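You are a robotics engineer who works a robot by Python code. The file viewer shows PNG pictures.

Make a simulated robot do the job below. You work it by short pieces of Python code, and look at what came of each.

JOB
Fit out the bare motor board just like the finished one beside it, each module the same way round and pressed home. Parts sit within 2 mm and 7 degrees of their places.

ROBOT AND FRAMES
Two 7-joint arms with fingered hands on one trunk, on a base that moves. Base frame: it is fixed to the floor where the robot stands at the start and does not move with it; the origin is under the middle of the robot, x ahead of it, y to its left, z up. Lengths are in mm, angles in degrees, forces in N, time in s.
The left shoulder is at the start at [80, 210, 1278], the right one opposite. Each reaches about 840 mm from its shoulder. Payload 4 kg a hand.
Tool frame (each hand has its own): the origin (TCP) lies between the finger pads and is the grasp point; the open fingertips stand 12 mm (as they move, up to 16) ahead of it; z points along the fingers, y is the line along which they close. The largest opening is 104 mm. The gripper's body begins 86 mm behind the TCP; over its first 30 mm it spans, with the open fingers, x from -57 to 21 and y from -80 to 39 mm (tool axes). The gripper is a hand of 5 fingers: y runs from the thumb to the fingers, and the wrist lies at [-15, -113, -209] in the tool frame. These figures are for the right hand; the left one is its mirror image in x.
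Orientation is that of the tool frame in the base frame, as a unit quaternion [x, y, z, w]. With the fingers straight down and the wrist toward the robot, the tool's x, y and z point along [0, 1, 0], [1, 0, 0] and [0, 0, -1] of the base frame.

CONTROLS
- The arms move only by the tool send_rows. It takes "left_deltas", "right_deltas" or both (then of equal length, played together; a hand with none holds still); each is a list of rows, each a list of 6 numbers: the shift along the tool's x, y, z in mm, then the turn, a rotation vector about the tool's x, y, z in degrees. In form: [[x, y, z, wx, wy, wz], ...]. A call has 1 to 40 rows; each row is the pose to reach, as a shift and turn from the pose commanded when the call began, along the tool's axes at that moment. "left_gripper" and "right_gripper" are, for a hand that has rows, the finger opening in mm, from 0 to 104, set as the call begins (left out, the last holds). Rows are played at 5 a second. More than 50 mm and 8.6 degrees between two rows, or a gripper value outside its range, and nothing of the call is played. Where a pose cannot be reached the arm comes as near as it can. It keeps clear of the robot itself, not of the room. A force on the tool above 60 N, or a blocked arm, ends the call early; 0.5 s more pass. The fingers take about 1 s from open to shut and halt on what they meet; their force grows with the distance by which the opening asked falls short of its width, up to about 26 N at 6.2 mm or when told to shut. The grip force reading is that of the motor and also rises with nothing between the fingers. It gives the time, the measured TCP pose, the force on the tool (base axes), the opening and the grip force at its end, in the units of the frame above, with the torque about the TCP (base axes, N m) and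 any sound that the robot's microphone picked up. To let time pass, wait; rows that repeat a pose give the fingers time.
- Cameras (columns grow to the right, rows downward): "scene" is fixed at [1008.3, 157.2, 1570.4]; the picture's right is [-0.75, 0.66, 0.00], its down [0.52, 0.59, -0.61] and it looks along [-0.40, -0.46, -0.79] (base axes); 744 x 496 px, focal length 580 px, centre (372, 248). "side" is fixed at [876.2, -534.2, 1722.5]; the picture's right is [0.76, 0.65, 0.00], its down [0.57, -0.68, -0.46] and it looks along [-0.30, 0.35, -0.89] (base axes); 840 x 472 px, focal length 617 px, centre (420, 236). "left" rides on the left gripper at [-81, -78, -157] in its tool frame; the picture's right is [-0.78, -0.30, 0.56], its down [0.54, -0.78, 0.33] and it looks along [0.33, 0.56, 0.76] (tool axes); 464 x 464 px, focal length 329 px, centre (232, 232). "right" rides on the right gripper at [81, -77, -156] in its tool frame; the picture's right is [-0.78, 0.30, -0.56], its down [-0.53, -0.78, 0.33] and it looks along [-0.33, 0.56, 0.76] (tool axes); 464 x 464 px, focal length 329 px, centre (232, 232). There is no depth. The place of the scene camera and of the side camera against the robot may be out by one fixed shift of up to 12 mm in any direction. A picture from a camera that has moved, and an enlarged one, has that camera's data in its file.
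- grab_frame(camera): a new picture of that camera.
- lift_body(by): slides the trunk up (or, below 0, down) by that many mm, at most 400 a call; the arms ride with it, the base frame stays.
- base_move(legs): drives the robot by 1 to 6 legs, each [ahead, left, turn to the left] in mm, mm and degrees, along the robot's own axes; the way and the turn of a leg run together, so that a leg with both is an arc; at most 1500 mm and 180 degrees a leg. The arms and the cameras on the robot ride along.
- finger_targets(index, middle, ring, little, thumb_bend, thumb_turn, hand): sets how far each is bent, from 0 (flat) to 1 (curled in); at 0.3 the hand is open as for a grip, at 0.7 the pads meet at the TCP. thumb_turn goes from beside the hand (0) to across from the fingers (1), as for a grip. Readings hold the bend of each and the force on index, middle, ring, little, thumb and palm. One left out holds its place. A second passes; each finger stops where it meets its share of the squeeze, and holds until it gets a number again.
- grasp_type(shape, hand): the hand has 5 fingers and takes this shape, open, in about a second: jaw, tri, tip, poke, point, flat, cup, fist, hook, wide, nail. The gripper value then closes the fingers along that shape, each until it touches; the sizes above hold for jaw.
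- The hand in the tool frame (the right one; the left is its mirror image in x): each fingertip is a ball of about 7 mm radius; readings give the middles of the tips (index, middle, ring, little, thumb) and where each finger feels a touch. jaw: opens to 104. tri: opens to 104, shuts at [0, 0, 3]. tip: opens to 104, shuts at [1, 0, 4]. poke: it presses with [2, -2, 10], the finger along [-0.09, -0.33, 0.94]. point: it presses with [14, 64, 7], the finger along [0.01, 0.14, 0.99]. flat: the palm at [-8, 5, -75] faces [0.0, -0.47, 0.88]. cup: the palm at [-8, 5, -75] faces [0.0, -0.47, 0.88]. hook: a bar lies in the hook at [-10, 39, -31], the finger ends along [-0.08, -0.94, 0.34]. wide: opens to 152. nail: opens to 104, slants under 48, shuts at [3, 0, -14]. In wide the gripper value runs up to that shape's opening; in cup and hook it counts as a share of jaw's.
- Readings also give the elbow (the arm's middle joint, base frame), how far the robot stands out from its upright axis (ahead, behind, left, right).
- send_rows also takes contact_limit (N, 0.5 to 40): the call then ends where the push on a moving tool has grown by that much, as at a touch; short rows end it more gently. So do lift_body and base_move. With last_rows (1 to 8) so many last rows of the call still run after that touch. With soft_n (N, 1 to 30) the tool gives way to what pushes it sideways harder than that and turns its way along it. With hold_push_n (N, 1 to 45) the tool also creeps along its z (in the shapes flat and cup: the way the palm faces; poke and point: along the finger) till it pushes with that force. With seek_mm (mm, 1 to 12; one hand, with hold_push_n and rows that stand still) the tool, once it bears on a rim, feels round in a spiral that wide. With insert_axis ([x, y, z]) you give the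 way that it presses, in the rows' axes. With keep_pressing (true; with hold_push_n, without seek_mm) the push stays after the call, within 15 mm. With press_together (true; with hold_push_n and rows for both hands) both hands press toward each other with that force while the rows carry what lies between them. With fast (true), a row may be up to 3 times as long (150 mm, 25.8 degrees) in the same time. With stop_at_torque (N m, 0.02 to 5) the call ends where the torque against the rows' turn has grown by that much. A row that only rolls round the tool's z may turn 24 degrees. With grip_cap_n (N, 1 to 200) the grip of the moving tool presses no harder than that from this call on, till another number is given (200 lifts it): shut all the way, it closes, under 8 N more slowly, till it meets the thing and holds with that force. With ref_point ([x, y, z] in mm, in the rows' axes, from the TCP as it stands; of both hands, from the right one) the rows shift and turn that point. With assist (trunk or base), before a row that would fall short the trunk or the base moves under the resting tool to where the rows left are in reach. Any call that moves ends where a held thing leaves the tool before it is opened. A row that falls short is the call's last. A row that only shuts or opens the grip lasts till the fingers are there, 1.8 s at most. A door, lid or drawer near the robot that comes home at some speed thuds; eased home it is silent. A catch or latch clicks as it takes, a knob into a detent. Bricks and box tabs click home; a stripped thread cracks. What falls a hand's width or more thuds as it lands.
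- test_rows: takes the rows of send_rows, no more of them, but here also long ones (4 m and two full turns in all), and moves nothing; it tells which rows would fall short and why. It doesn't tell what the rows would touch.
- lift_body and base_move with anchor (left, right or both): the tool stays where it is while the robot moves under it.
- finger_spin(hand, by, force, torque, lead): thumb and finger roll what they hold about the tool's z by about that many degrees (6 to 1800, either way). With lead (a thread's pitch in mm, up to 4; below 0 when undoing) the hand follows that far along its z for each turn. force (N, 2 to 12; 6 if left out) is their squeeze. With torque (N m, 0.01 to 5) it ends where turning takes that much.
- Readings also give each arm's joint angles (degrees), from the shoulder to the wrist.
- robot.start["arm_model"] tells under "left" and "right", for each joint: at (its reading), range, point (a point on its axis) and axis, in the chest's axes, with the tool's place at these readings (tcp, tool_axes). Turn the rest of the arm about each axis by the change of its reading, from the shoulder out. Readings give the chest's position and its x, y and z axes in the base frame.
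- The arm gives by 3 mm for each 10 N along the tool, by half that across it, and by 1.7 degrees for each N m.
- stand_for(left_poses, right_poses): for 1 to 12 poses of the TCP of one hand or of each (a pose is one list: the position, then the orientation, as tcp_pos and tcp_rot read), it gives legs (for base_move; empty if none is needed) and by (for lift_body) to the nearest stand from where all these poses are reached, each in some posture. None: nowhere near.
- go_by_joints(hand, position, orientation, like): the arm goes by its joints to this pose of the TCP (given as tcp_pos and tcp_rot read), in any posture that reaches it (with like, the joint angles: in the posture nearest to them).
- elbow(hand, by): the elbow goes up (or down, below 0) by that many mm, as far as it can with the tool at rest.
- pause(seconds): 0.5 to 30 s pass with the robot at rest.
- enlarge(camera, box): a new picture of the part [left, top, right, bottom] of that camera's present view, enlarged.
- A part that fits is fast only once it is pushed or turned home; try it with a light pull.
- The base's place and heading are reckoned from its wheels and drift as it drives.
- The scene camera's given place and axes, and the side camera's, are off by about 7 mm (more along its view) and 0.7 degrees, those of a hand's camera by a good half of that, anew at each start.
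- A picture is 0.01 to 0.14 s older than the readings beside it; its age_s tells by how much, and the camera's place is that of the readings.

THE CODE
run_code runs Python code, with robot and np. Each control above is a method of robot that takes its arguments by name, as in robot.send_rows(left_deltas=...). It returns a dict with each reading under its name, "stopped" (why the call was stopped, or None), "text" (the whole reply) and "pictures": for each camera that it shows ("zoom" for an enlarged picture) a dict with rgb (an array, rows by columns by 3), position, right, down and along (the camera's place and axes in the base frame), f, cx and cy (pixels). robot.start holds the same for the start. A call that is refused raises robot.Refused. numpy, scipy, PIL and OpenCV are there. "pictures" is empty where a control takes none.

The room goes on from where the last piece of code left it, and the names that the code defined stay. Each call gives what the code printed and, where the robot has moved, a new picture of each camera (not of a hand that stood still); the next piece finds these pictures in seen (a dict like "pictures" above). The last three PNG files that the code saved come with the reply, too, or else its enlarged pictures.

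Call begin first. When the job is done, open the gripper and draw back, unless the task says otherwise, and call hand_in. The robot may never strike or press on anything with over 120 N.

Request:
begin()

```text
The code runs in /workdir/runs/start0.
t: 0.0
left_tcp_pos: [578.4, -20.1, 1115.0]
left_tcp_rot: [0.707, 0.708, 0.0, -0.001]
left_force: [0.5, -0.9, 0.1]
left_wrist_torque: [0.01, -0.01, -0.01]
left_width: 103.5
left_finger_force: 0.2
left_shape: jaw
left_bend: [0.3, 0.3, 0.3, 0.3, 0.3, 0.97]
left_finger forces: [0.0, 0.0, 0.0, 0.0, 0.1, 0.0]
left_fingertips: [[-5.7, 57.9, 2.7], [11.0, 58.6, 3.7], [28.2, 60.3, -0.1], [42.6, 56.7, -18.6], [-0.6, -58.7, 1.4]]
left_joint angles: [-16.0, 59.3, -21.3, 78.0, -0.8, -103.1, 32.2]
left_elbow: [320.7, 148.7, 1109.4]
right_tcp_pos: [369.0, -328.0, 1036.0]
right_tcp_rot: [0.707, 0.707, -0.002, 0.0]
right_force: [0.0, 0.3, -0.7]
right_wrist_torque: [-0.02, -0.01, 0.0]
right_width: 103.5
right_finger_force: 0.0
right_shape: jaw
right_bend: [0.3, 0.3, 0.3, 0.3, 0.3, 0.97]
right_finger forces: [0.1, 0.1, 0.1, 0.1, 0.0, 0.0]
right_fingertips: [[5.4, 58.5, 2.8], [-10.7, 58.8, 3.5], [-28.1, 59.2, -0.2], [-43.4, 57.3, -18.6], [-0.2, -59.2, 2.7]]
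right_joint angles: [23.1, 17.7, 15.7, 129.5, 19.7, -115.3, -25.8]
right_elbow: [149.0, -233.7, 988.4]
trunk travel left (down, up): [-653.0, 187.0]
robot x, y, heading: [0.9, 1.4, -0.3]
stands out: [655.0, 270.0, 289.0, 391.0]
chest position: [2.4, -1.0, 1278.2]
chest axes: [[1.0, 0.0, -0.0025], [0.0, 1.0, 0.0008], [0.0025, -0.0008, 1.0]]
at 0 s; pictures: scene, right, left, side
```

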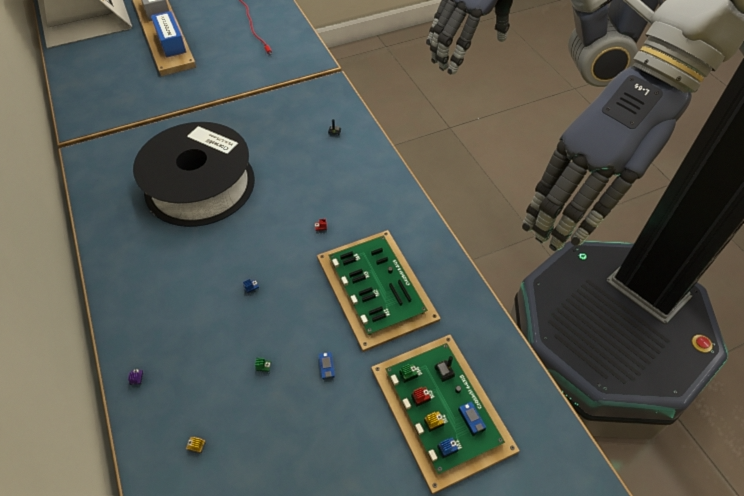

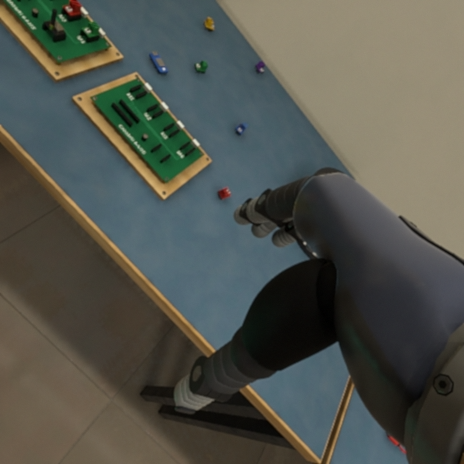

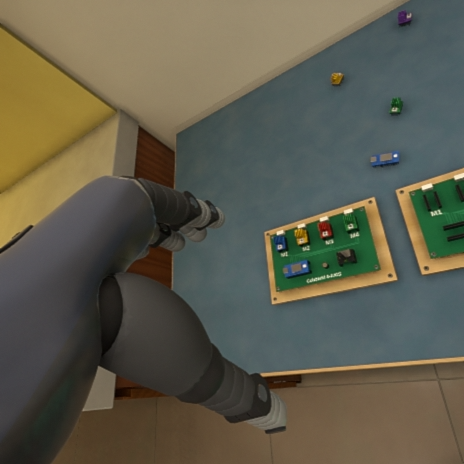

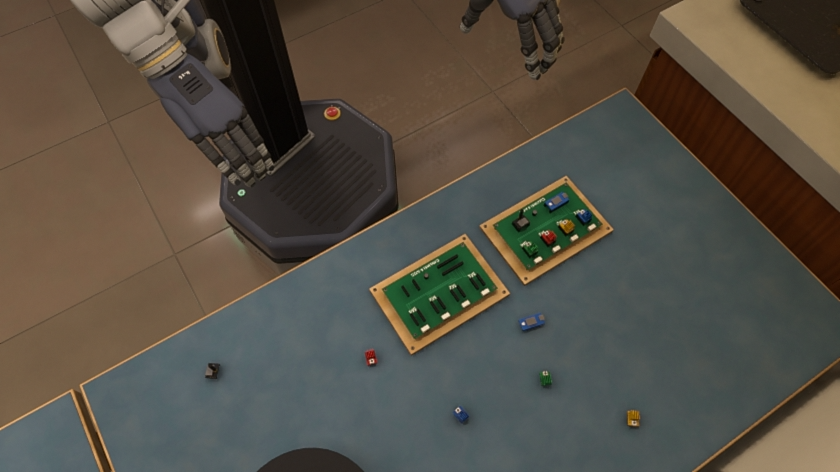

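```python
import numpy as np
from PIL import Image
print(robot.start.keys())
print(robot.start['arm_model'])
for k,p in robot.start['pictures'].items(): print(k,{a:b for a,b in p.items() if a!='rgb'})
r=robot.enlarge(camera='scene',box=[365,325,530,496])
Image.fromarray(r['pictures']['zoom']['rgb']).save('a.png')
print({a:b for a,b in r['pictures']['zoom'].items() if a!='rgb'}, r['pictures']['zoom']['rgb'].shape)
r=robot.enlarge(camera='scene',box=[305,210,455,360])
Image.fromarray(r['pictures']['zoom']['rgb']).save('b.png')
r=robot.enlarge(camera='side',box=[475,170,620,290])
Image.fromarray(r['pictures']['zoom']['rgb']).save('c.png')
```

```text
dict_keys(['stopped', 'text', 't', 'left_tcp_pos', 'left_tcp_rot', 'left_force', 'left_wrist_torque', 'left_width', 'left_finger_force', 'left_shape', 'left_bend', 'left_finger forces', 'left_fingertips', 'left_joint angles', 'left_elbow', 'right_tcp_pos', 'right_tcp_rot', 'right_force', 'right_wrist_torque', 'right_width', 'right_finger_force', 'right_shape', 'right_bend', 'right_finger forces', 'right_fingertips', 'right_joint angles', 'right_elbow', 'trunk travel left (down, up)', 'robot x, y, heading', 'stands out', 'chest position', 'chest axes', 'pictures', 'arm_model'])
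{'left': {'at': [-16.04, 59.26, -21.29, 78.01, -0.81, -103.06, 32.22], 'range': [[-107.0, 107.0], [-66.0, 124.0], [-147.0, 147.0], [2.0, 147.0], [-164.0, 164.0], [-115.0, 115.0], [-172.0, 172.0]], 'point': [[76.7, 211.1, 70.1], [76.8, 211.1, 0.1], [151.3, 189.7, -45.7], [317.9, 149.3, -168.6], [353.1, 102.1, -90.1], [459.1, -3.7, 48.4], [501.4, -3.8, -7.4]], 'axis': [[-0.0025, 0.0008, 1.0], [-0.2763, -0.9611, 0.0001], [-0.8273, 0.238, 0.5088], [-0.4351, -0.8444, -0.3125], [-0.5195, 0.5189, -0.6789], [-0.4246, -0.8462, -0.3218], [-0.6049, 0.0007, 0.7963]], 'slides': [False, False, False, False, False, False, False], 'tcp': [573.4, -18.9, -160.4], 'tool_axes': [[0.0, 1.0, -0.0008], [1.0, 0.0, 0.0038], [0.0038, -0.0008, -1.0]]}, 'right': {'at': [23.12, 17.66, 15.69, 129.54, 19.72, -115.33, -25.82], 'range': [[-107.0, 107.0], [-66.0, 124.0], [-147.0, 147.0], [2.0, 147.0], [-164.0, 164.0], [-115.0, 115.0], [-172.0, 172.0]], 'point': [[76.7, -208.9, 70.5], [76.8, -208.9, 0.5], [102.2, -219.7, -85.2], [146.5, -232.7, -291.0], [170.2, -260.9, -200.1], [249.5, -341.1, -30.2], [291.9, -341.1, -85.9]], 'axis': [[0.0025, -0.0008, -1.0], [-0.3927, -0.9197, -0.0002], [0.2814, -0.12, -0.9521], [-0.6149, -0.7843, -0.0829], [0.389, -0.3931, 0.8331], [-0.3473, -0.9002, -0.2626], [0.6047, -0.001, -0.7964]], 'slides': [False, False, False, False, False, False, False], 'tcp': [363.8, -326.3, -239.0], 'tool_axes': [[0.0004, 1.0, -0.0009], [1.0, -0.0004, 0.0037], [0.0037, -0.0009, -1.0]]}}
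scene {'position': array([1008.3,  157.2, 1570.4]), 'right': array([-0.7498,  0.6617,  0.    ]), 'down': array([ 0.5247,  0.5945, -0.6094]), 'along': array([-0.4032, -0.4569, -0.7929]), 'f': 580.5, 'cx': 372.0, 'cy': 248.0, 'age_s': 0.089}
right {'position': array([ 291.8, -247.9, 1192.2]), 'right': array([ 0.2948, -0.7768,  0.5564]), 'down': array([-0.7777, -0.5334, -0.3326]), 'along': array([ 0.5551, -0.3347, -0.7615]), 'f': 329.0, 'cx': 232.0, 'cy': 232.0, 'age_s': 0.046}
left {'position': array([ 499.6, -103.3, 1272.9]), 'right': array([-0.2964, -0.7749, -0.5582]), 'down': array([-0.7771,  0.5354, -0.3308]), 'along': array([ 0.5553,  0.3357, -0.7609]), 'f': 329.0, 'cx': 232.0, 'cy': 232.0, 'age_s': 0.014}
side {'position': array([ 876.2, -534.2, 1722.5]), 'right': array([0.7624, 0.6471, 0.    ]), 'down': array([ 0.5743, -0.6767, -0.4608]), 'along': array([-0.2981,  0.3513, -0.8875]), 'f': 617.4, 'cx': 420.0, 'cy': 236.0, 'age_s': 0.098}
{'position': array([1008.3,  157.2, 1570.4]), 'right': array([-0.7498,  0.6617,  0.    ]), 'down': array([ 0.5247,  0.5945, -0.6094]), 'along': array([-0.4032, -0.4569, -0.7929]), 'f': 1683.7, 'cx': 153.0, 'cy': -223.3, 'age_s': 0.089} (496, 744, 3)
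at 0 s; pictures: a.png, b.png, c.png
```

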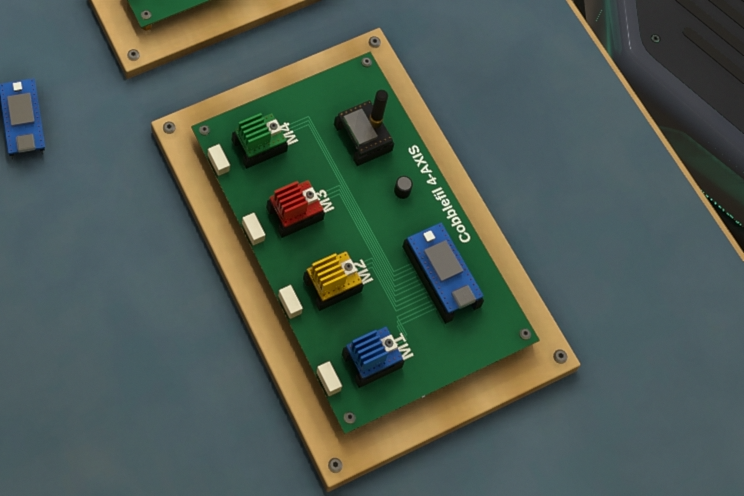

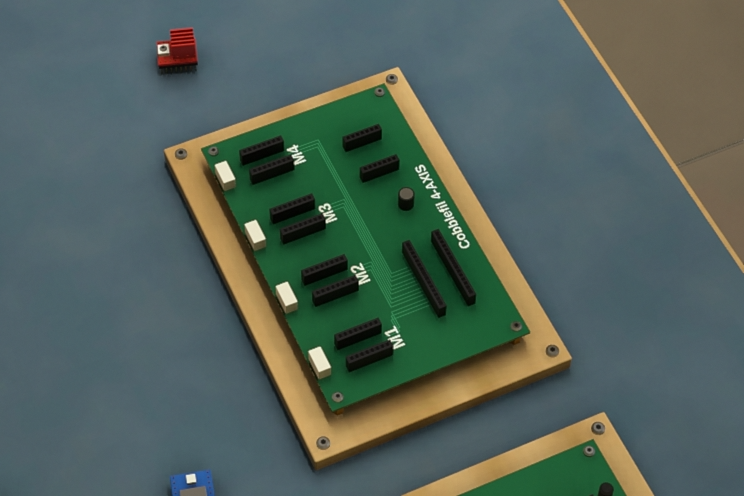

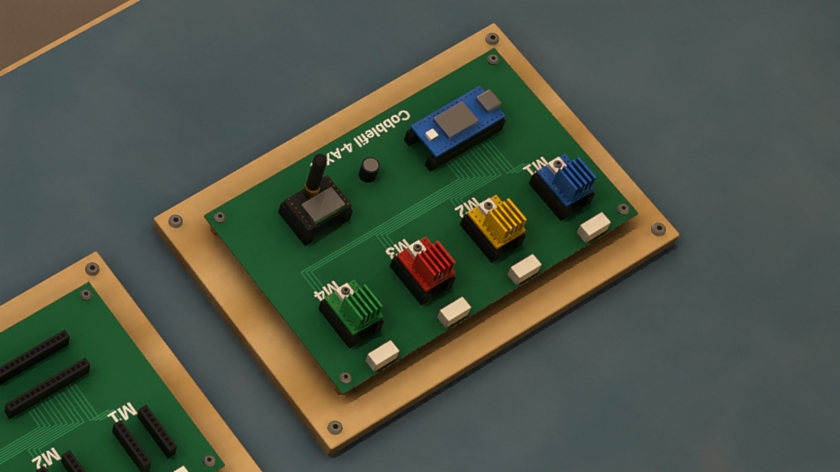

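```python
import cv2
def zoom(cam,c,half):
    r=robot.enlarge(camera=cam,box=[c[0]-half,c[1]-half,c[0]+half,c[1]+half])
    return r['pictures']['zoom']
parts_px={'radio':((334,129),(212,371)),'red':((321,225),(371,357)),'blue':((251,286),(461,414)),'green':((262,365),(546,378)),'nano':((326,365),(532,321)),'yellow':((195,444),(633,418)),'purple':((136,377),None)}
Z={}
for n,(a,b) in parts_px.items():
    Z[n,'scene']=zoom('scene',a,30)
    if b: Z[n,'side']=zoom('side',b,30)
for k,p in Z.items(): print(k,p['rgb'].shape,p['f'],p['cx'],p['cy'])
def center_crop(p,s=300):
    h,w=p['rgb'].shape[:2]
    return p['rgb'][h//2-s//2:h//2+s//2,w//2-s//2:w//2+s//2]
def grid(ims,n):
    ims=list(ims)
    while len(ims)%n: ims.append(np.zeros_like(ims[0]))
    return np.vstack([np.hstack(ims[i:i+n]) for i in range(0,len(ims),n)])
Image.fromarray(grid([center_crop(Z[n,'scene']) for n in parts_px],4)).save('a.png')
Image.fromarray(grid([center_crop(Z[n,'side']) for n in parts_px if (n,'side') in Z],3)).save('b.png')
```

```text
('radio', 'scene') (496, 744, 3) 4798.6 686.1 1231.7
('radio', 'side') (472, 840, 3) 4856.9 2056.3 -826.0
('red', 'scene') (496, 744, 3) 4798.6 793.6 438.1
('red', 'side') (472, 840, 3) 4856.9 805.5 -715.9
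('blue', 'scene') (496, 744, 3) 4798.6 1372.3 -66.1
('blue', 'side') (472, 840, 3) 4856.9 97.5 -1164.3
('green', 'scene') (496, 744, 3) 4798.6 1281.3 -719.2
('green', 'side') (472, 840, 3) 4856.9 -571.2 -881.1
('nano', 'scene') (496, 744, 3) 4798.6 752.3 -719.2
('nano', 'side') (472, 840, 3) 4856.9 -461.1 -432.7
('yellow', 'scene') (496, 744, 3) 4798.6 1835.2 -1372.3
('yellow', 'side') (472, 840, 3) 4856.9 -1255.6 -1195.7
('purple', 'scene') (496, 744, 3) 4798.6 2322.9 -818.4
at 0 s; pictures: a.png, b.png
```

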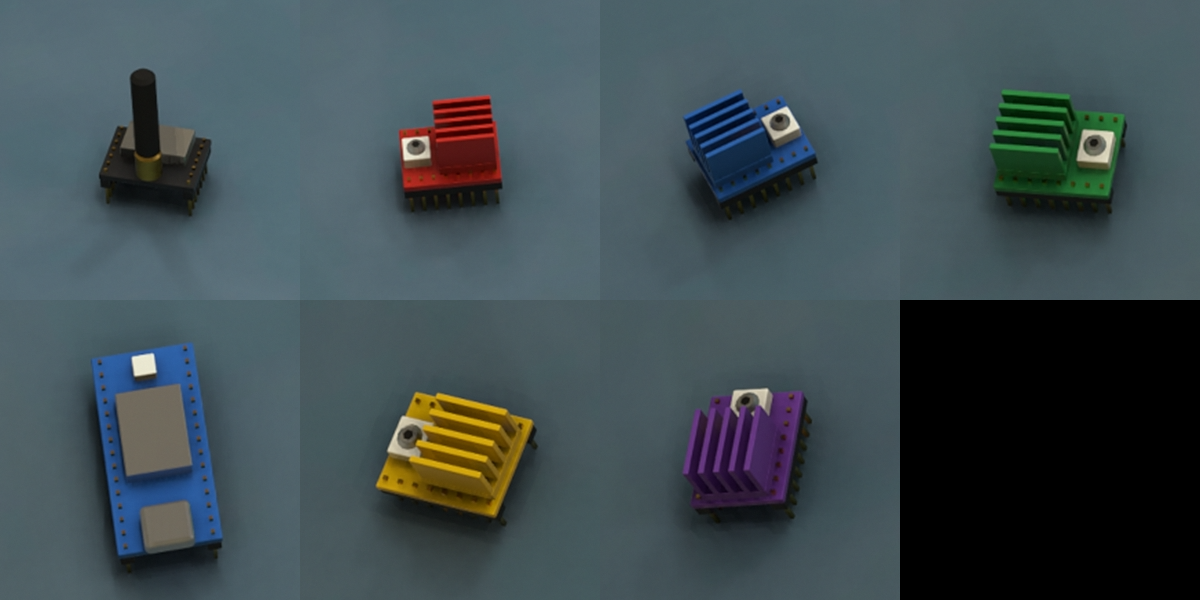

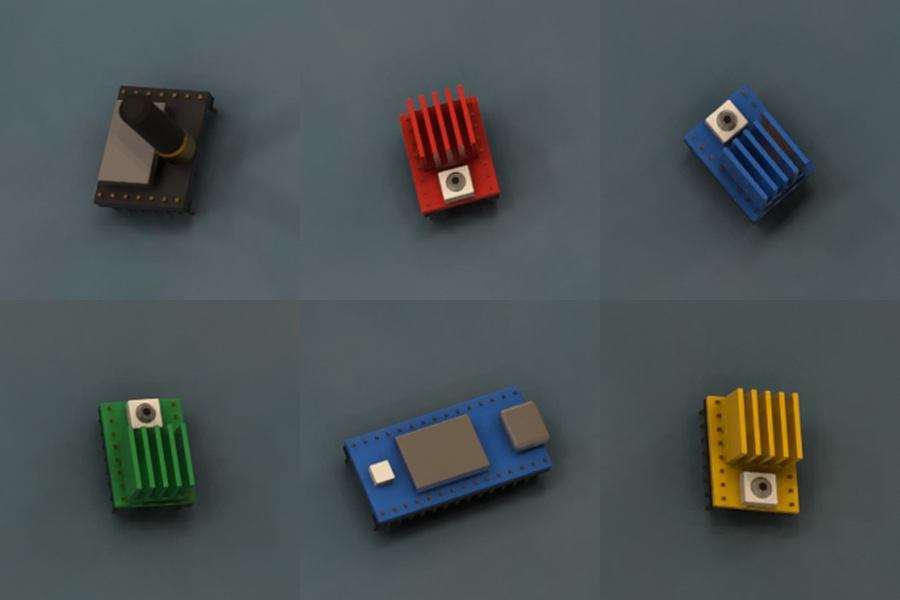

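```python
def ray(p,u,v):
    d=np.array(p['along'])+np.array(p['right'])*(u-p['cx'])/p['f']+np.array(p['down'])*(v-p['cy'])/p['f']
    return np.array(p['position'],float),d/np.linalg.norm(d)
def tri(rays):
    A=np.zeros((3,3));b=np.zeros(3)
    for o,d in rays:
        M=np.eye(3)-np.outer(d,d);A+=M;b+=M@o
    X=np.linalg.solve(A,b)
    return X,[np.linalg.norm(np.cross(X-o,d)) for o,d in rays]
def proj(p,X):
    X=np.asarray(X,float)-p['position']
    z=X@p['along']
    return np.stack([p['cx']+p['f']*(X@p['right'])/z,p['cy']+p['f']*(X@p['down'])/z],-1)
def onz(p,u,v,z):
    o,d=ray(p,u,v);return o+d*(z-o[2])/d[2]
np.set_printoptions(precision=2,suppress=True,linewidth=160)
P0=robot.start['pictures']
for n,(a,b) in parts_px.items():
    if b: print(n,tri([ray(P0['scene'],*a),ray(P0['side'],*b)]))
def zb(cam,box): return robot.enlarge(camera=cam,box=box)['pictures']['zoom']
def save(p,name): Image.fromarray(p['rgb'] if isinstance(p,dict) else p).save(name)
B_scene=zb('scene',[312,225,445,355]);save(B_scene,'a.png')
B_side=zb('side',[365,230,515,358]);save(B_side,'b.png')
B_left=zb('left',[255,180,405,330]);save(B_left,'c.png')
```

```text
radio (array([ 482.98, -548.12,  813.25]), [np.float64(1.734765984347097), np.float64(1.7347659843470369)])
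red (array([ 648.78, -378.25,  805.95]), [np.float64(3.2117066292512138), np.float64(3.211706629251266)])
blue (array([ 807.11, -355.49,  801.47]), [np.float64(4.915347806513824), np.float64(4.915347806513864)])
green (array([ 872.02, -231.06,  799.95]), [np.float64(5.606551445772479), np.float64(5.606551445772611)])
nano (array([ 802.59, -170.56,  798.26]), [np.float64(4.962233332270534), np.float64(4.962233332270755)])
yellow (array([1003.94, -196.  ,  797.51]), [np.float64(6.45127584940561), np.float64(6.451275849405174)])
at 0 s; pictures: a.png, b.png, c.png
```

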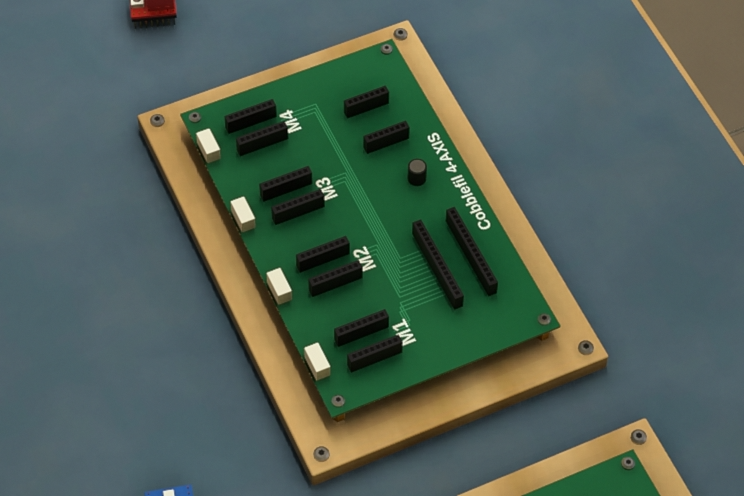

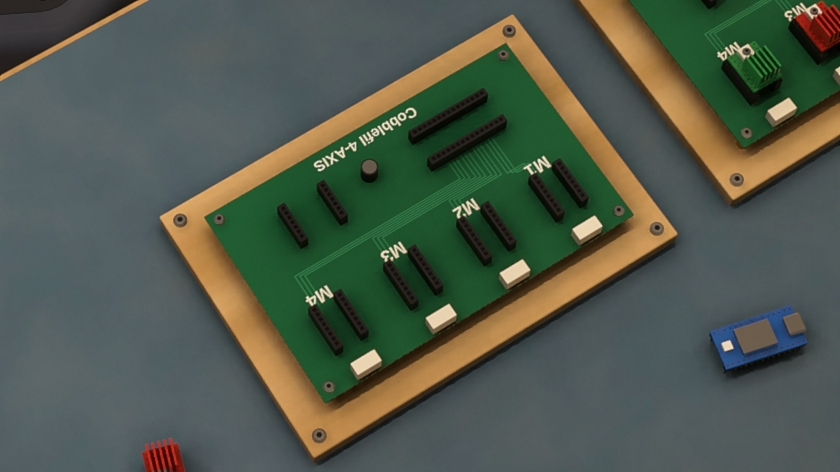

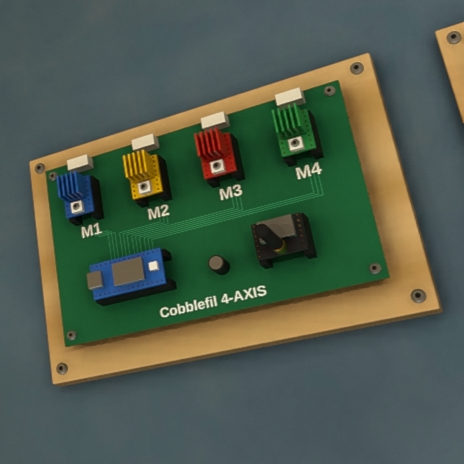

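```python
def tobase(p,p0,uv):
    uv=np.asarray(uv,float)
    return np.stack([(uv[...,0]-p['cx'])/p['f']*p0['f']+p0['cx'],(uv[...,1]-p['cy'])/p['f']*p0['f']+p0['cy']],-1)
def frombase(p,p0,uv):
    return tobase(p0,p,uv)
A_scene=zb('scene',[365,325,530,496]);A_side=zb('side',[475,170,620,290])
guess={}
names=['w4','wr','wn','w1','p4','pr','pn','p1']
for n,a,b in zip(names,[(157,120),(401,34),(586,347),(322,453),(195,117),(386,48),(544,319),(338,400)],[(319,435),(180,220),(509,31),(657,228),(329,386),(219,219),(503,55),(619,211)]):
    guess['B'+n,'scene']=tobase(B_scene,P0['scene'],a);guess['B'+n,'side']=tobase(B_side,P0['side'],b)
for n,a,b,c in zip(names,[(169,127),(375,41),(560,356),(335,464),(204,129),(366,61),(525,333),(349,417)],[(335,427),(176,220),(492,38),(659,229),(346,377),(220,216),(493,58),(623,209)],[(357,68),(418,295),(62,368),(40,167),(329,90),(375,268),(71,335),(53,176)]):
    guess['F'+n,'scene']=tobase(A_scene,P0['scene'],a);guess['F'+n,'side']=tobase(A_side,P0['side'],b);guess['F'+n,'left']=tobase(B_left,P0['left'],c)
for n in [a+b for a in 'BF' for b in names]:
    X,e=tri([ray(P0[c],*guess[n,c]) for c in ['scene','side']]);print(n,X,np.array(e), proj(P0['left'],X),guess.get((n,'left')),proj(P0['right'],X))
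save(zb('right',[65,60,220,215]),'a.png')
R1=zb('right',[65,60,220,215])
R2=zb('right',[0,0,130,130]);save(R2,'b.png')
L2=zb('left',[364,170,464,280]);save(L2,'c.png')
```

```text
Bw4 [ 687.49 -326.07  802.88] [3.61 3.61] [554.29 138.7 ] None [208.19 149.16]
Bwr [ 577.37 -291.85  802.8 ] [2.39 2.39] [607.66 226.28] None [163.13 183.58]
Bwn [ 627.95 -124.8   798.3 ] [2.56 2.56] [420.45 267.39] None [72.66 87.15]
Bw1 [ 738.38 -158.96  798.41] [3.55 3.55] [396.32 191.55] None [132.58  64.47]
Bp4 [ 679.   -309.88  813.58] [3.36 3.36] [546.73 147.04] None [201.63 142.76]
Bpr [ 593.73 -283.71  814.15] [2.56 2.56] [587.26 214.64] None [166.18 168.68]
Bpn [ 636.64 -141.04  809.49] [2.74 2.74] [427.57 253.03] None [89.03 86.38]
Bp1 [ 722.57 -167.77  809.64] [3.3 3.3] [407.45 192.54] None [135.24  68.35]
Fw4 [ 751.3  -117.1   797.29] [3.76 3.76] [365.43 201.78] [370.41 201.96] [112.56  41.95]
Fwr [640.75 -82.61 798.15] [2.61 2.61] [384.61 275.05] [390.13 275.36] [48.33 60.55]
Fwn [691.93  86.23 793.3 ] [3.15 3.15] [271.23 300.01] [275.03 298.96] [-56.88 -51.47]
Fw1 [803.08  51.49 793.51] [3.77 3.77] [264.44 235.16] [267.92 233.97] [ 26.94 -54.8 ]
Fp4 [ 742.95 -100.94  808.54] [3.58 3.58] [356.57 208.98] [361.36 209.08] [102.22  30.86]
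Fpr [657.05 -74.3  808.9 ] [2.99 2.99] [370.74 266.1 ] [376.23 266.63] [50.78 44.21]
Fpn [700.59  69.87 805.13] [3.15 3.15] [274.15 289.12] [277.94 288.29] [-38.68 -52.13]
Fp1 [786.91  42.92 804.27] [3.8 3.8] [268.74 237.84] [272.12 236.88] [ 26.21 -54.04]
at 0 s; pictures: a.png, b.png, c.png
```

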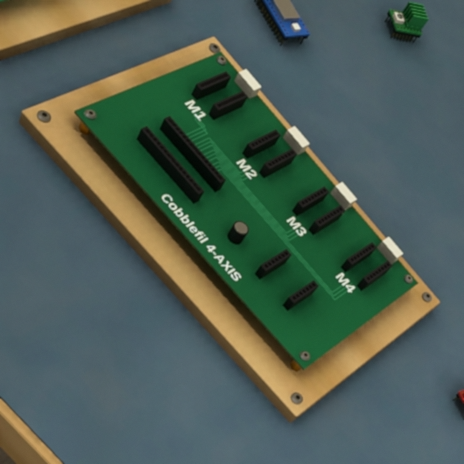

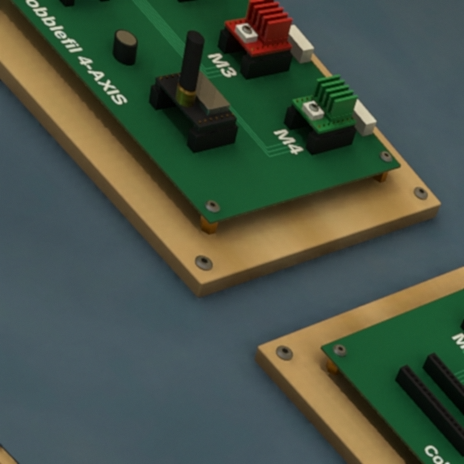

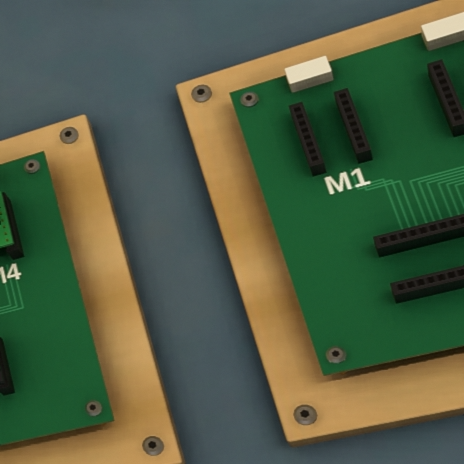

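```python
for n,a in zip(names,[(427,297),(297,398),(44,116),(215,49),(409,279),(305,355),(91,114),(222,59)]): guess['B'+n,'right']=tobase(R1,P0['right'],a)
for n,a in [('Fw4',(420,193)),('Fwr',(204,263)),('Fp4',(386,156)),('Fpr',(212,206))]: guess[n,'right']=tobase(R2,P0['right'],a)
for n,a in [('Bw1',(201,93)),('Bp1',(249,99)),('Bpn',(336,355)),('Bwn',(305,414))]: guess[n,'left']=tobase(L2,P0['left'],a)
def zoom6(cam,c,p0=None,k=6):
    p0=p0 or P0[cam]
    h,w=p0['rgb'].shape[:2]
    hw,hh=w/k/2,h/k/2
    cx=min(max(c[0],hw),w-hw);cy=min(max(c[1],hh),h-hh)
    return zb(cam,[int(round(cx-hw)),int(round(cy-hh)),int(round(cx+hw)),int(round(cy+hh))])
def hole(p,uv,R=7):
    g=cv2.GaussianBlur(p['rgb'].astype(np.float32).mean(2),(0,0),1.5)
    u,v=int(uv[0]),int(uv[1])
    w=g[v-R:v+R+1,u-R:u+R+1]
    yy,xx=np.mgrid[-R:R+1,-R:R+1]
    w2=np.where(xx**2+yy**2<=R*R,w,999)
    j,i=np.unravel_index(np.argmin(w2),w.shape);u+=i-R;v+=j-R
    r=4
    w=g[v-r:v+r+1,u-r:u+r+1];yy,xx=np.mgrid[-r:r+1,-r:r+1]
    m=w.min();t=np.clip(m+0.6*(np.median(w[xx**2+yy**2>=r*r-4])-m)-w,0,None)*(xx**2+yy**2<=r*r)
    return np.array([u+(t*xx).sum()/t.sum()+0.5,v+(t*yy).sum()/t.sum()+0.5])
def patch(p,uv,R=20,s=3):
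    im=cv2.copyMakeBorder(p['rgb'],R+2,R+2,R+2,R+2,cv2.BORDER_CONSTANT)
    u,v=int(uv[0]),int(uv[1])
    im=cv2.resize(im[v+2:v+2*R+2,u+2:u+2*R+2],None,fx=s,fy=s,interpolation=cv2.INTER_CUBIC).copy()
    cv2.circle(im,(int((uv[0]-u+R)*s),int((uv[1]-v+R)*s)),1,(255,0,0),-1)
    return im
obs={};ims=[]
for (n,c),uv in guess.items():
    p=zoom6(c,uv);h=hole(p,frombase(p,P0[c],uv),5)
    obs[n,c]=tobase(p,P0[c],h);ims.append(patch(p,h))
save(grid(ims,10),'a.png')
print(p['f'],p['cx'],p['cy'])
```

```text
1956.9 -916.1 17.8
at 0 s; pictures: a.png
```

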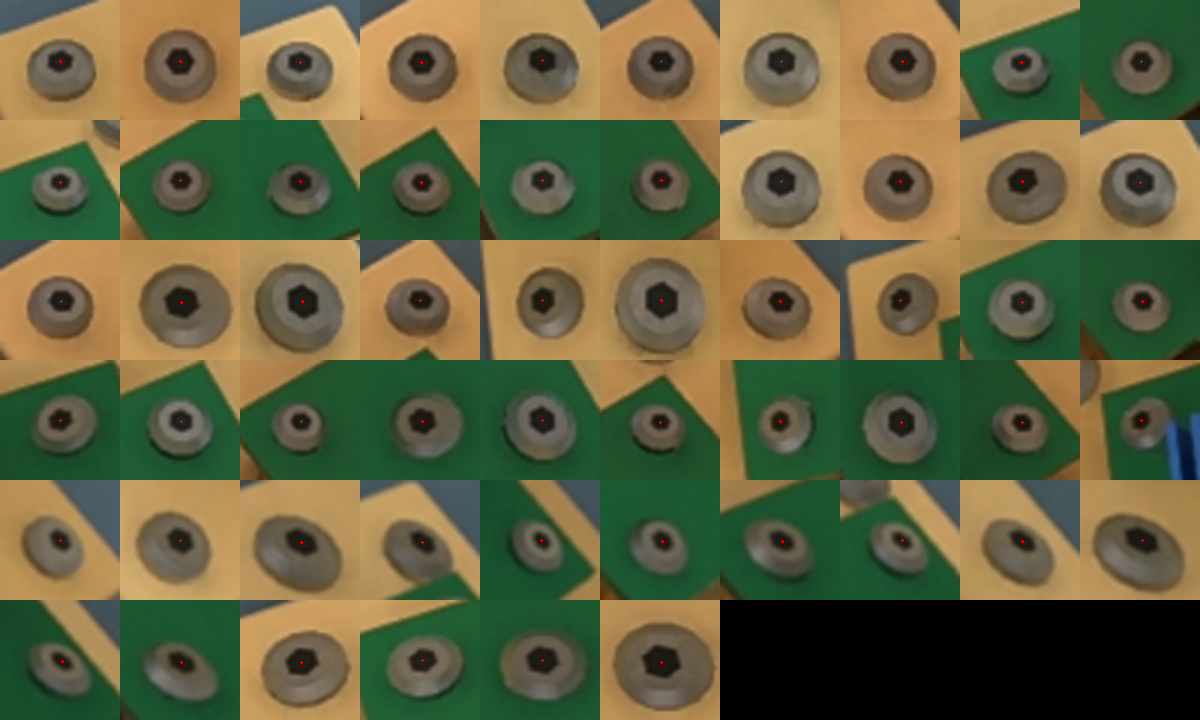

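```python
from scipy.optimize import least_squares
from scipy.spatial.transform import Rotation as Rot
def camR(p):
    M=np.array([p['right'],p['down'],p['along']],float).T
    U,S,Vt=np.linalg.svd(M);return U@Vt
def corr(p,d):
    R=camR(p);R2=R@Rot.from_rotvec(np.radians(d[3:6])).as_matrix()
    q=dict(p);q['position']=np.array(p['position'])+R@d[:3];q['right'],q['down'],q['along']=R2.T
    return q
def Rz(a):
    a=np.radians(a);return np.array([[np.cos(a),-np.sin(a),0],[np.sin(a),np.cos(a),0],[0,0,1]])
sg={'4':(1,-1),'r':(-1,-1),'n':(-1,1),'1':(1,1)}
def screw(n,g):
    # g: Bx,By,Byaw,Fx,Fy,Fyaw,wa,wb,wz,pa,pb,pz
    o=g[0:3] if n[0]=='B' else g[3:6]
    a,b,z=g[6:9] if n[1]=='w' else g[9:12]
    s=sg[n[2]]
    return np.array([o[0],o[1],0])+Rz(o[2])@np.array([s[0]*a,s[1]*b,z])
cams=['scene','side','left','right']
def res(x):
    g=x[:12];r=[]
    C={c:corr(P0[c],x[12+6*i:18+6*i]) for i,c in enumerate(cams)}
    for (n,c),uv in obs.items(): r+=list((proj(C[c],screw(n,g))-uv)/0.05)
    for i,c in enumerate(cams):
        s=[7,7,9,.5,.5,.5] if i<2 else [2.5,2.5,3,.3,.3,.3]
        r+=list(x[12+6*i:18+6*i]/s)
    return np.array(r)
x0=np.r_[658,-226,-17,722,-16,-17,58,88,800,45,75,810,np.zeros(24)]
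sol=least_squares(res,x0);print(sol.x[:12]);print(sol.x[12:].reshape(4,6));r=res(sol.x)[:-24]*0.05;print(r.std(),abs(r).max())
G=sol.x[:12].copy();D={c:sol.x[12+6*i:18+6*i].copy() for i,c in enumerate(cams)}
C={c:corr(P0[c],D[c]) for c in cams}
for n,(a,b) in parts_px.items():
    if b: print(n,tri([ray(C['scene'],*a),ray(C['side'],*b)]))
zt=G[8]-12
for uv in [(342,71),(630,495),(60,147),(122,495)]: print(onz(C['scene'],*uv,zt))
for uv in [(626,89),(82,385),(839,361),(695,471)]: print(onz(C['side'],*uv,zt))
print('spool',onz(C['scene'],191,160,zt+65), 'purple',onz(C['scene'],136,377,zt+10))
```

```text
[ 659.44 -229.79  -17.31  724.97  -19.56  -17.31   58.06   88.08  787.94   45.04   75.07  798.96]
[[-1.55 -3.59 15.46 -0.55  0.01  0.06]
 [-1.11  7.27 -5.43 -0.22  0.04 -0.06]
 [ 1.82 -2.09  7.44 -0.06 -0.17  0.11]
 [-0.42  0.01 -9.86  0.4  -0.11 -0.18]]
0.008927077868806378 0.045354482898261494
radio (array([ 478.49, -557.82,  788.95]), [np.float64(0.11467309940188762), np.float64(0.11467309940185029)])
red (array([ 649.07, -384.01,  788.37]), [np.float64(0.03642835424378768), np.float64(0.03642835424373565)])
blue (array([ 809.29, -360.98,  786.31]), [np.float64(0.3220663074246475), np.float64(0.3220663074246554)])
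green (array([ 874.99, -235.56,  788.46]), [np.float64(0.7103325490208571), np.float64(0.7103325490208247)])
nano (array([ 805.41, -174.65,  787.53]), [np.float64(0.7610433164131932), np.float64(0.7610433164133301)])
yellow (array([1007.47, -200.79,  787.79]), [np.float64(0.6359957216984979), np.float64(0.6359957216985302)])
[ 336.96 -704.33  775.94]
[625.04 219.75 775.94]
[ 902.02 -883.27  775.94]
[1112.51 -211.44  775.94]
[664.48 341.28 775.94]
[ 337.65 -701.67  775.94]
[1208.25   87.8   775.94]
[1116.12 -202.98  775.94]
spool [ 752.12 -614.07  840.94] purple [1021.11 -341.02  785.94]
at 0 s; pictures: none, as the robot has not moved
```

```python
def zc(cam,X,k=6,Cc=None):
    """corrected 6x zoom about world point X"""
    Cc=Cc or C[cam]
    p=zoom6(cam,proj(Cc,X),P0[cam],k)
    q=dict(p)
    for a in ['position','right','down','along']: q[a]=Cc[a]
    return q
def ortho(p,o,yaw,z,hx,hy,s=10):
    # image: up=+x(local), left=+y(local)
    xs=hx-(np.arange(int(2*hx*s))+.5)/s; ys=hy-(np.arange(int(2*hy*s))+.5)/s
    Xl,Yl=np.meshgrid(xs,ys,indexing='ij')
    W=np.stack([Xl,Yl,np.zeros_like(Xl)],-1)@Rz(yaw).T+np.array([o[0],o[1],z])
    uv=(proj(p,W)-0.5).astype(np.float32)
    return cv2.remap(p['rgb'],uv[...,0],uv[...,1],cv2.INTER_CUBIC)
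def bw(b,x,y,z):
    o=G[0:3] if b=='B' else G[3:6]
    return np.array([o[0],o[1],z])+Rz(o[2])@np.array([x,y,0])
def gam(im,g=0.55): return (255*(im/255.)**g).astype(np.uint8)
def mosaic(b,cam,z,s=6):
    rows=[]
    for x in [27,-27]:
        row=[]
        for y in [56,0,-56]:
            X=bw(b,x,y,z);row.append(ortho(zc(cam,X),X,G[2],z,27,28,s))
        rows.append(np.hstack(row))
    return np.vstack(rows)
m1=mosaic('B','scene',805.5);m2=mosaic('B','side',805.5)
save(gam(m1),'a.png');save(gam(m2),'b.png')
```

```text
at 0 s; pictures: a.png, b.png
```

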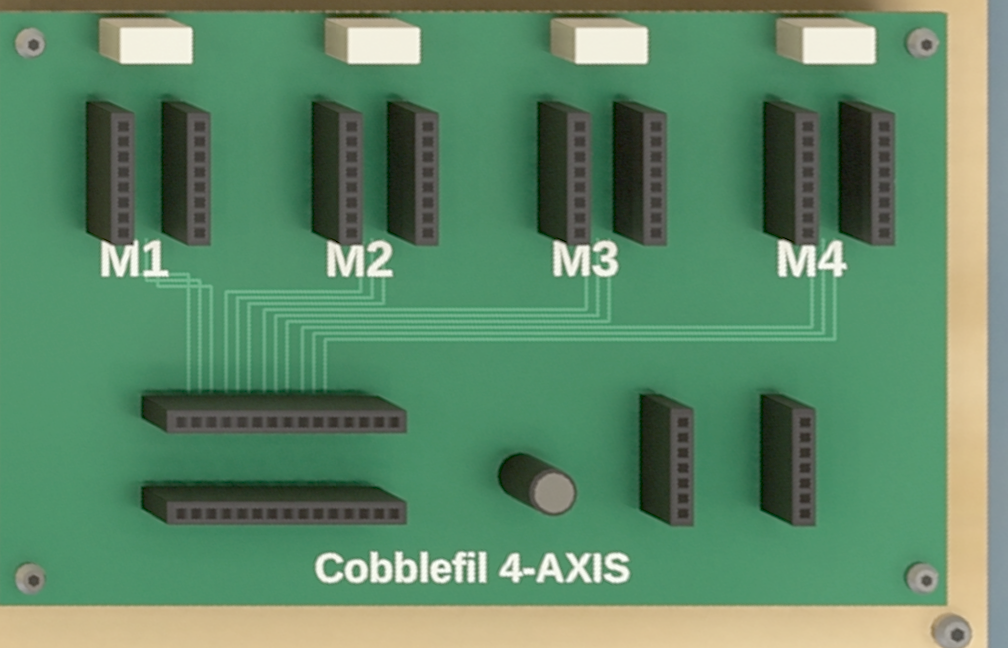

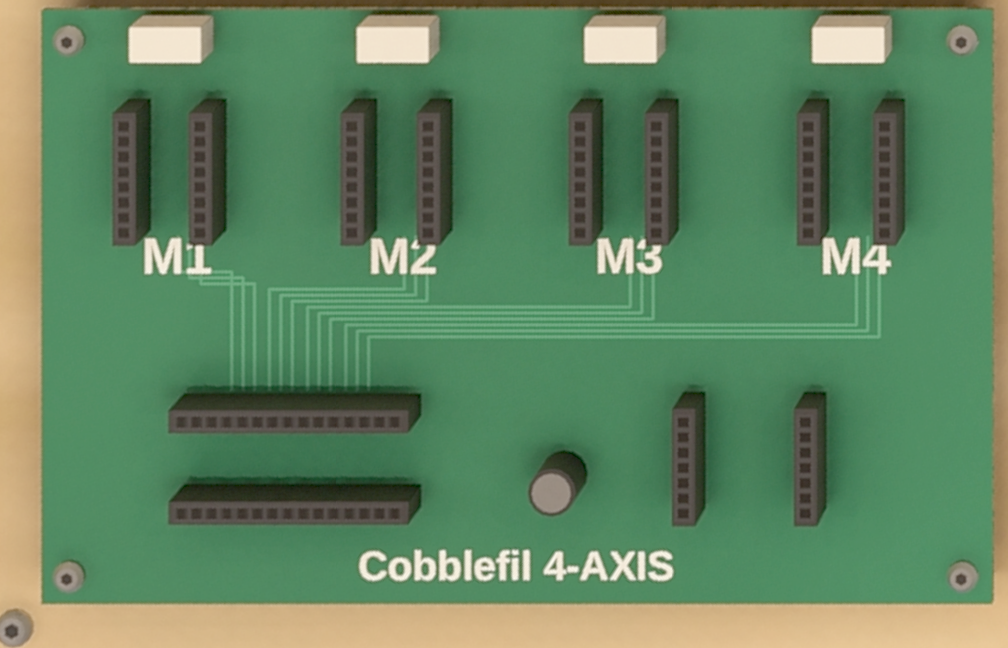

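```python
SOCK={'blue':(24,57),'yellow':(24,19),'red':(24,-19),'green':(24,-57),'nano':(-24,36),'radio':(-24,-40)}
m1=mosaic('F','scene',809.6);m2=mosaic('F','side',809.6)
save(gam(m1),'a.png');save(gam(m2),'b.png')
ims=[]
for n in SOCK:
    X=bw('F',*SOCK[n],809)
    for c in ['scene','side','left']:
        p=zc(c,X);ims.append(gam(patch(p,proj(p,X),90,2),.7))
save(grid(ims,6),'c.png')
```

```text
at 0 s; pictures: a.png, b.png
```

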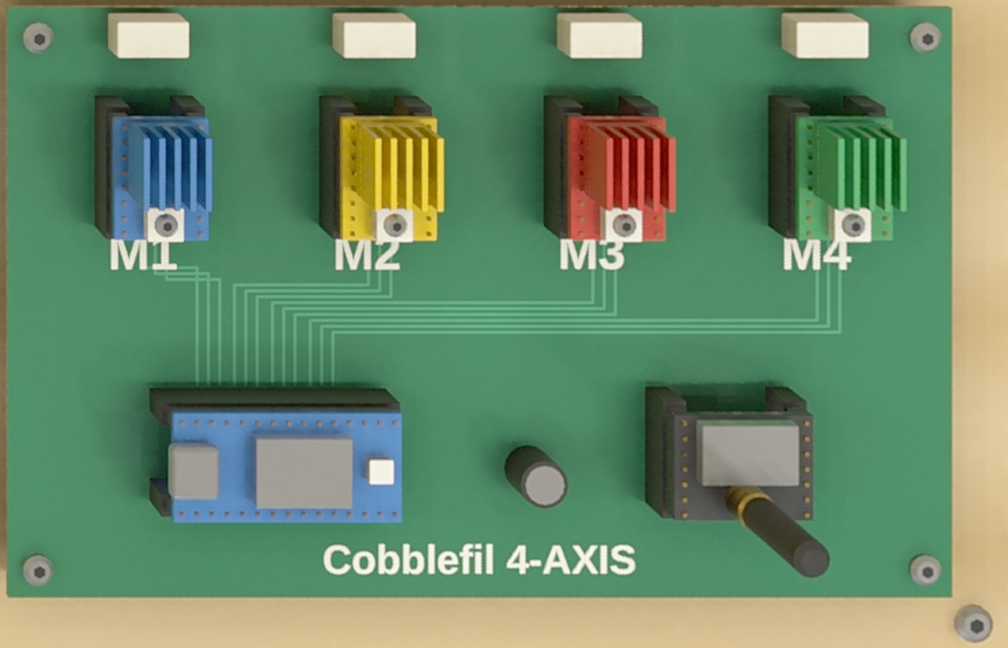

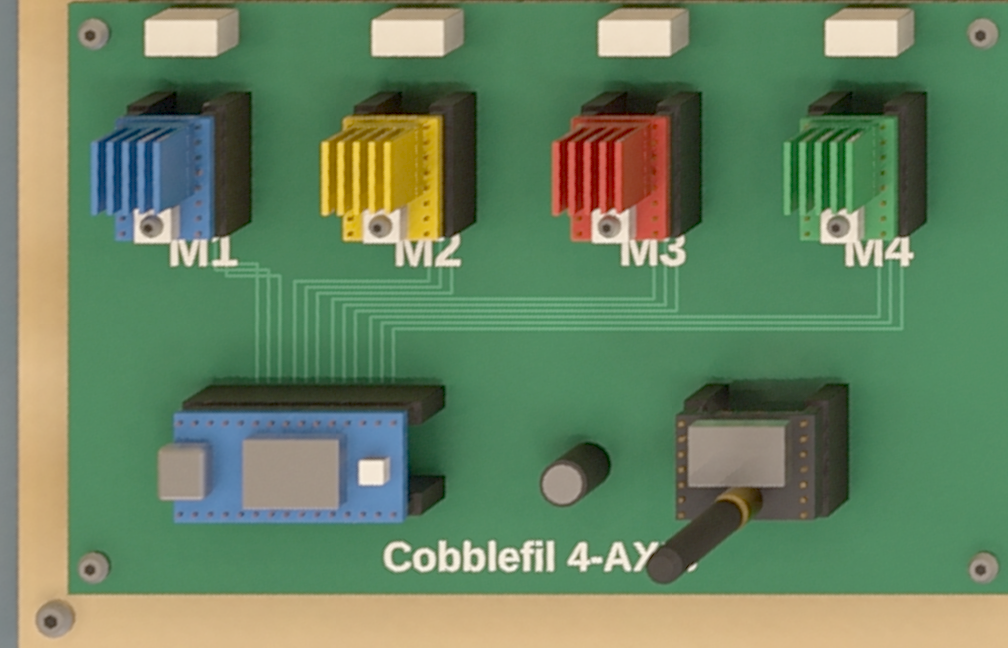

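View /workdir/runs/start0/c.png

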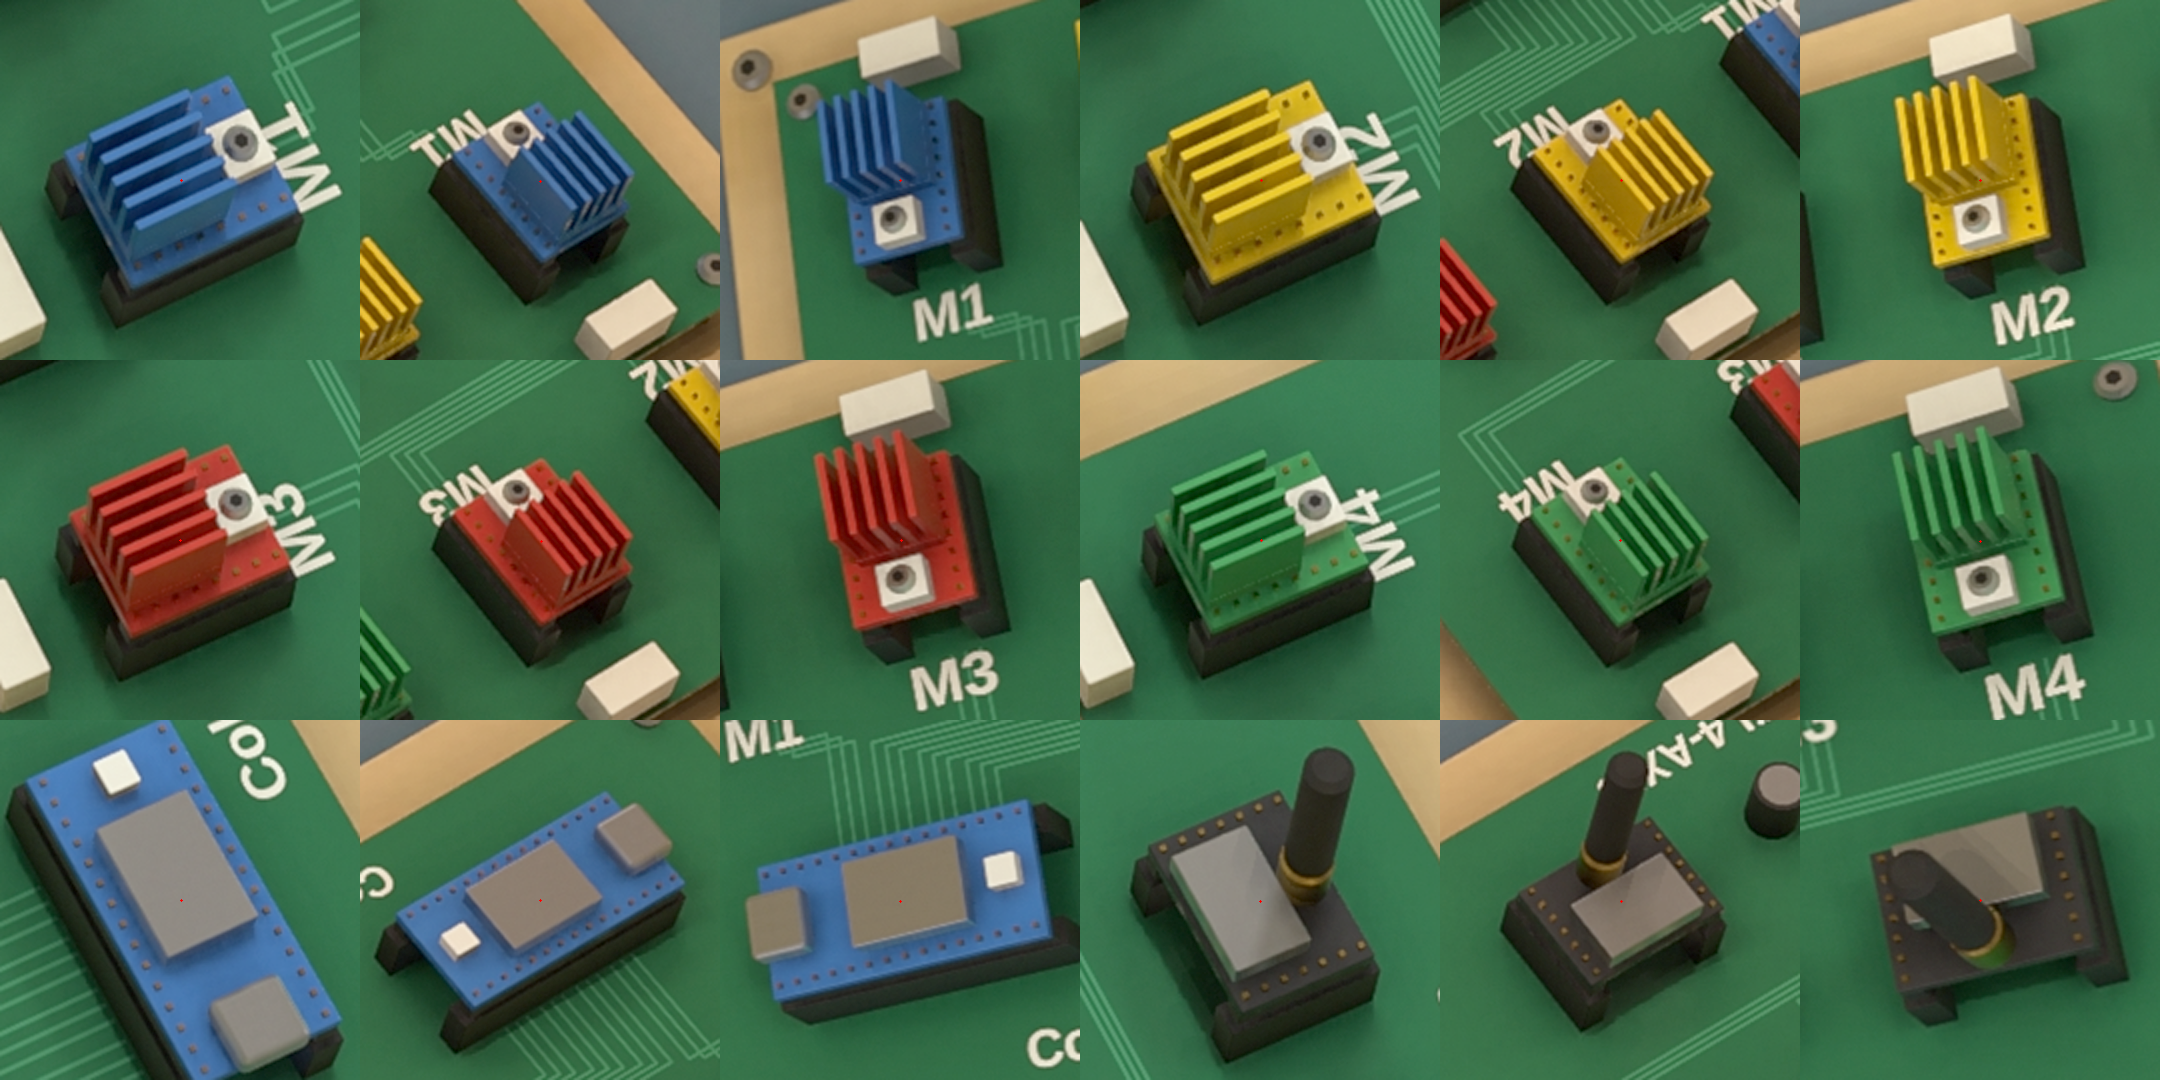

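```python
LO={}
for n,(a,b) in parts_px.items():
    if b: LO[n]=tri([ray(C['scene'],*a),ray(C['side'],*b)])[0]
ims=[]
for c in ['scene','side']:
    for n in LO:
        X=LO[n];ims.append(gam(ortho(zc(c,X),X,0,786,25,25,8),.7))
save(grid(ims[:3]+ims[6:9],3),'a.png');save(grid(ims[3:6]+ims[9:],3),'b.png');print(LO)
```

```text
{'radio': array([ 478.49, -557.82,  788.95]), 'red': array([ 649.07, -384.01,  788.37]), 'blue': array([ 809.29, -360.98,  786.31]), 'green': array([ 874.99, -235.56,  788.46]), 'nano': array([ 805.41, -174.65,  787.53]), 'yellow': array([1007.47, -200.79,  787.79])}
at 0 s; pictures: a.png, b.png
```

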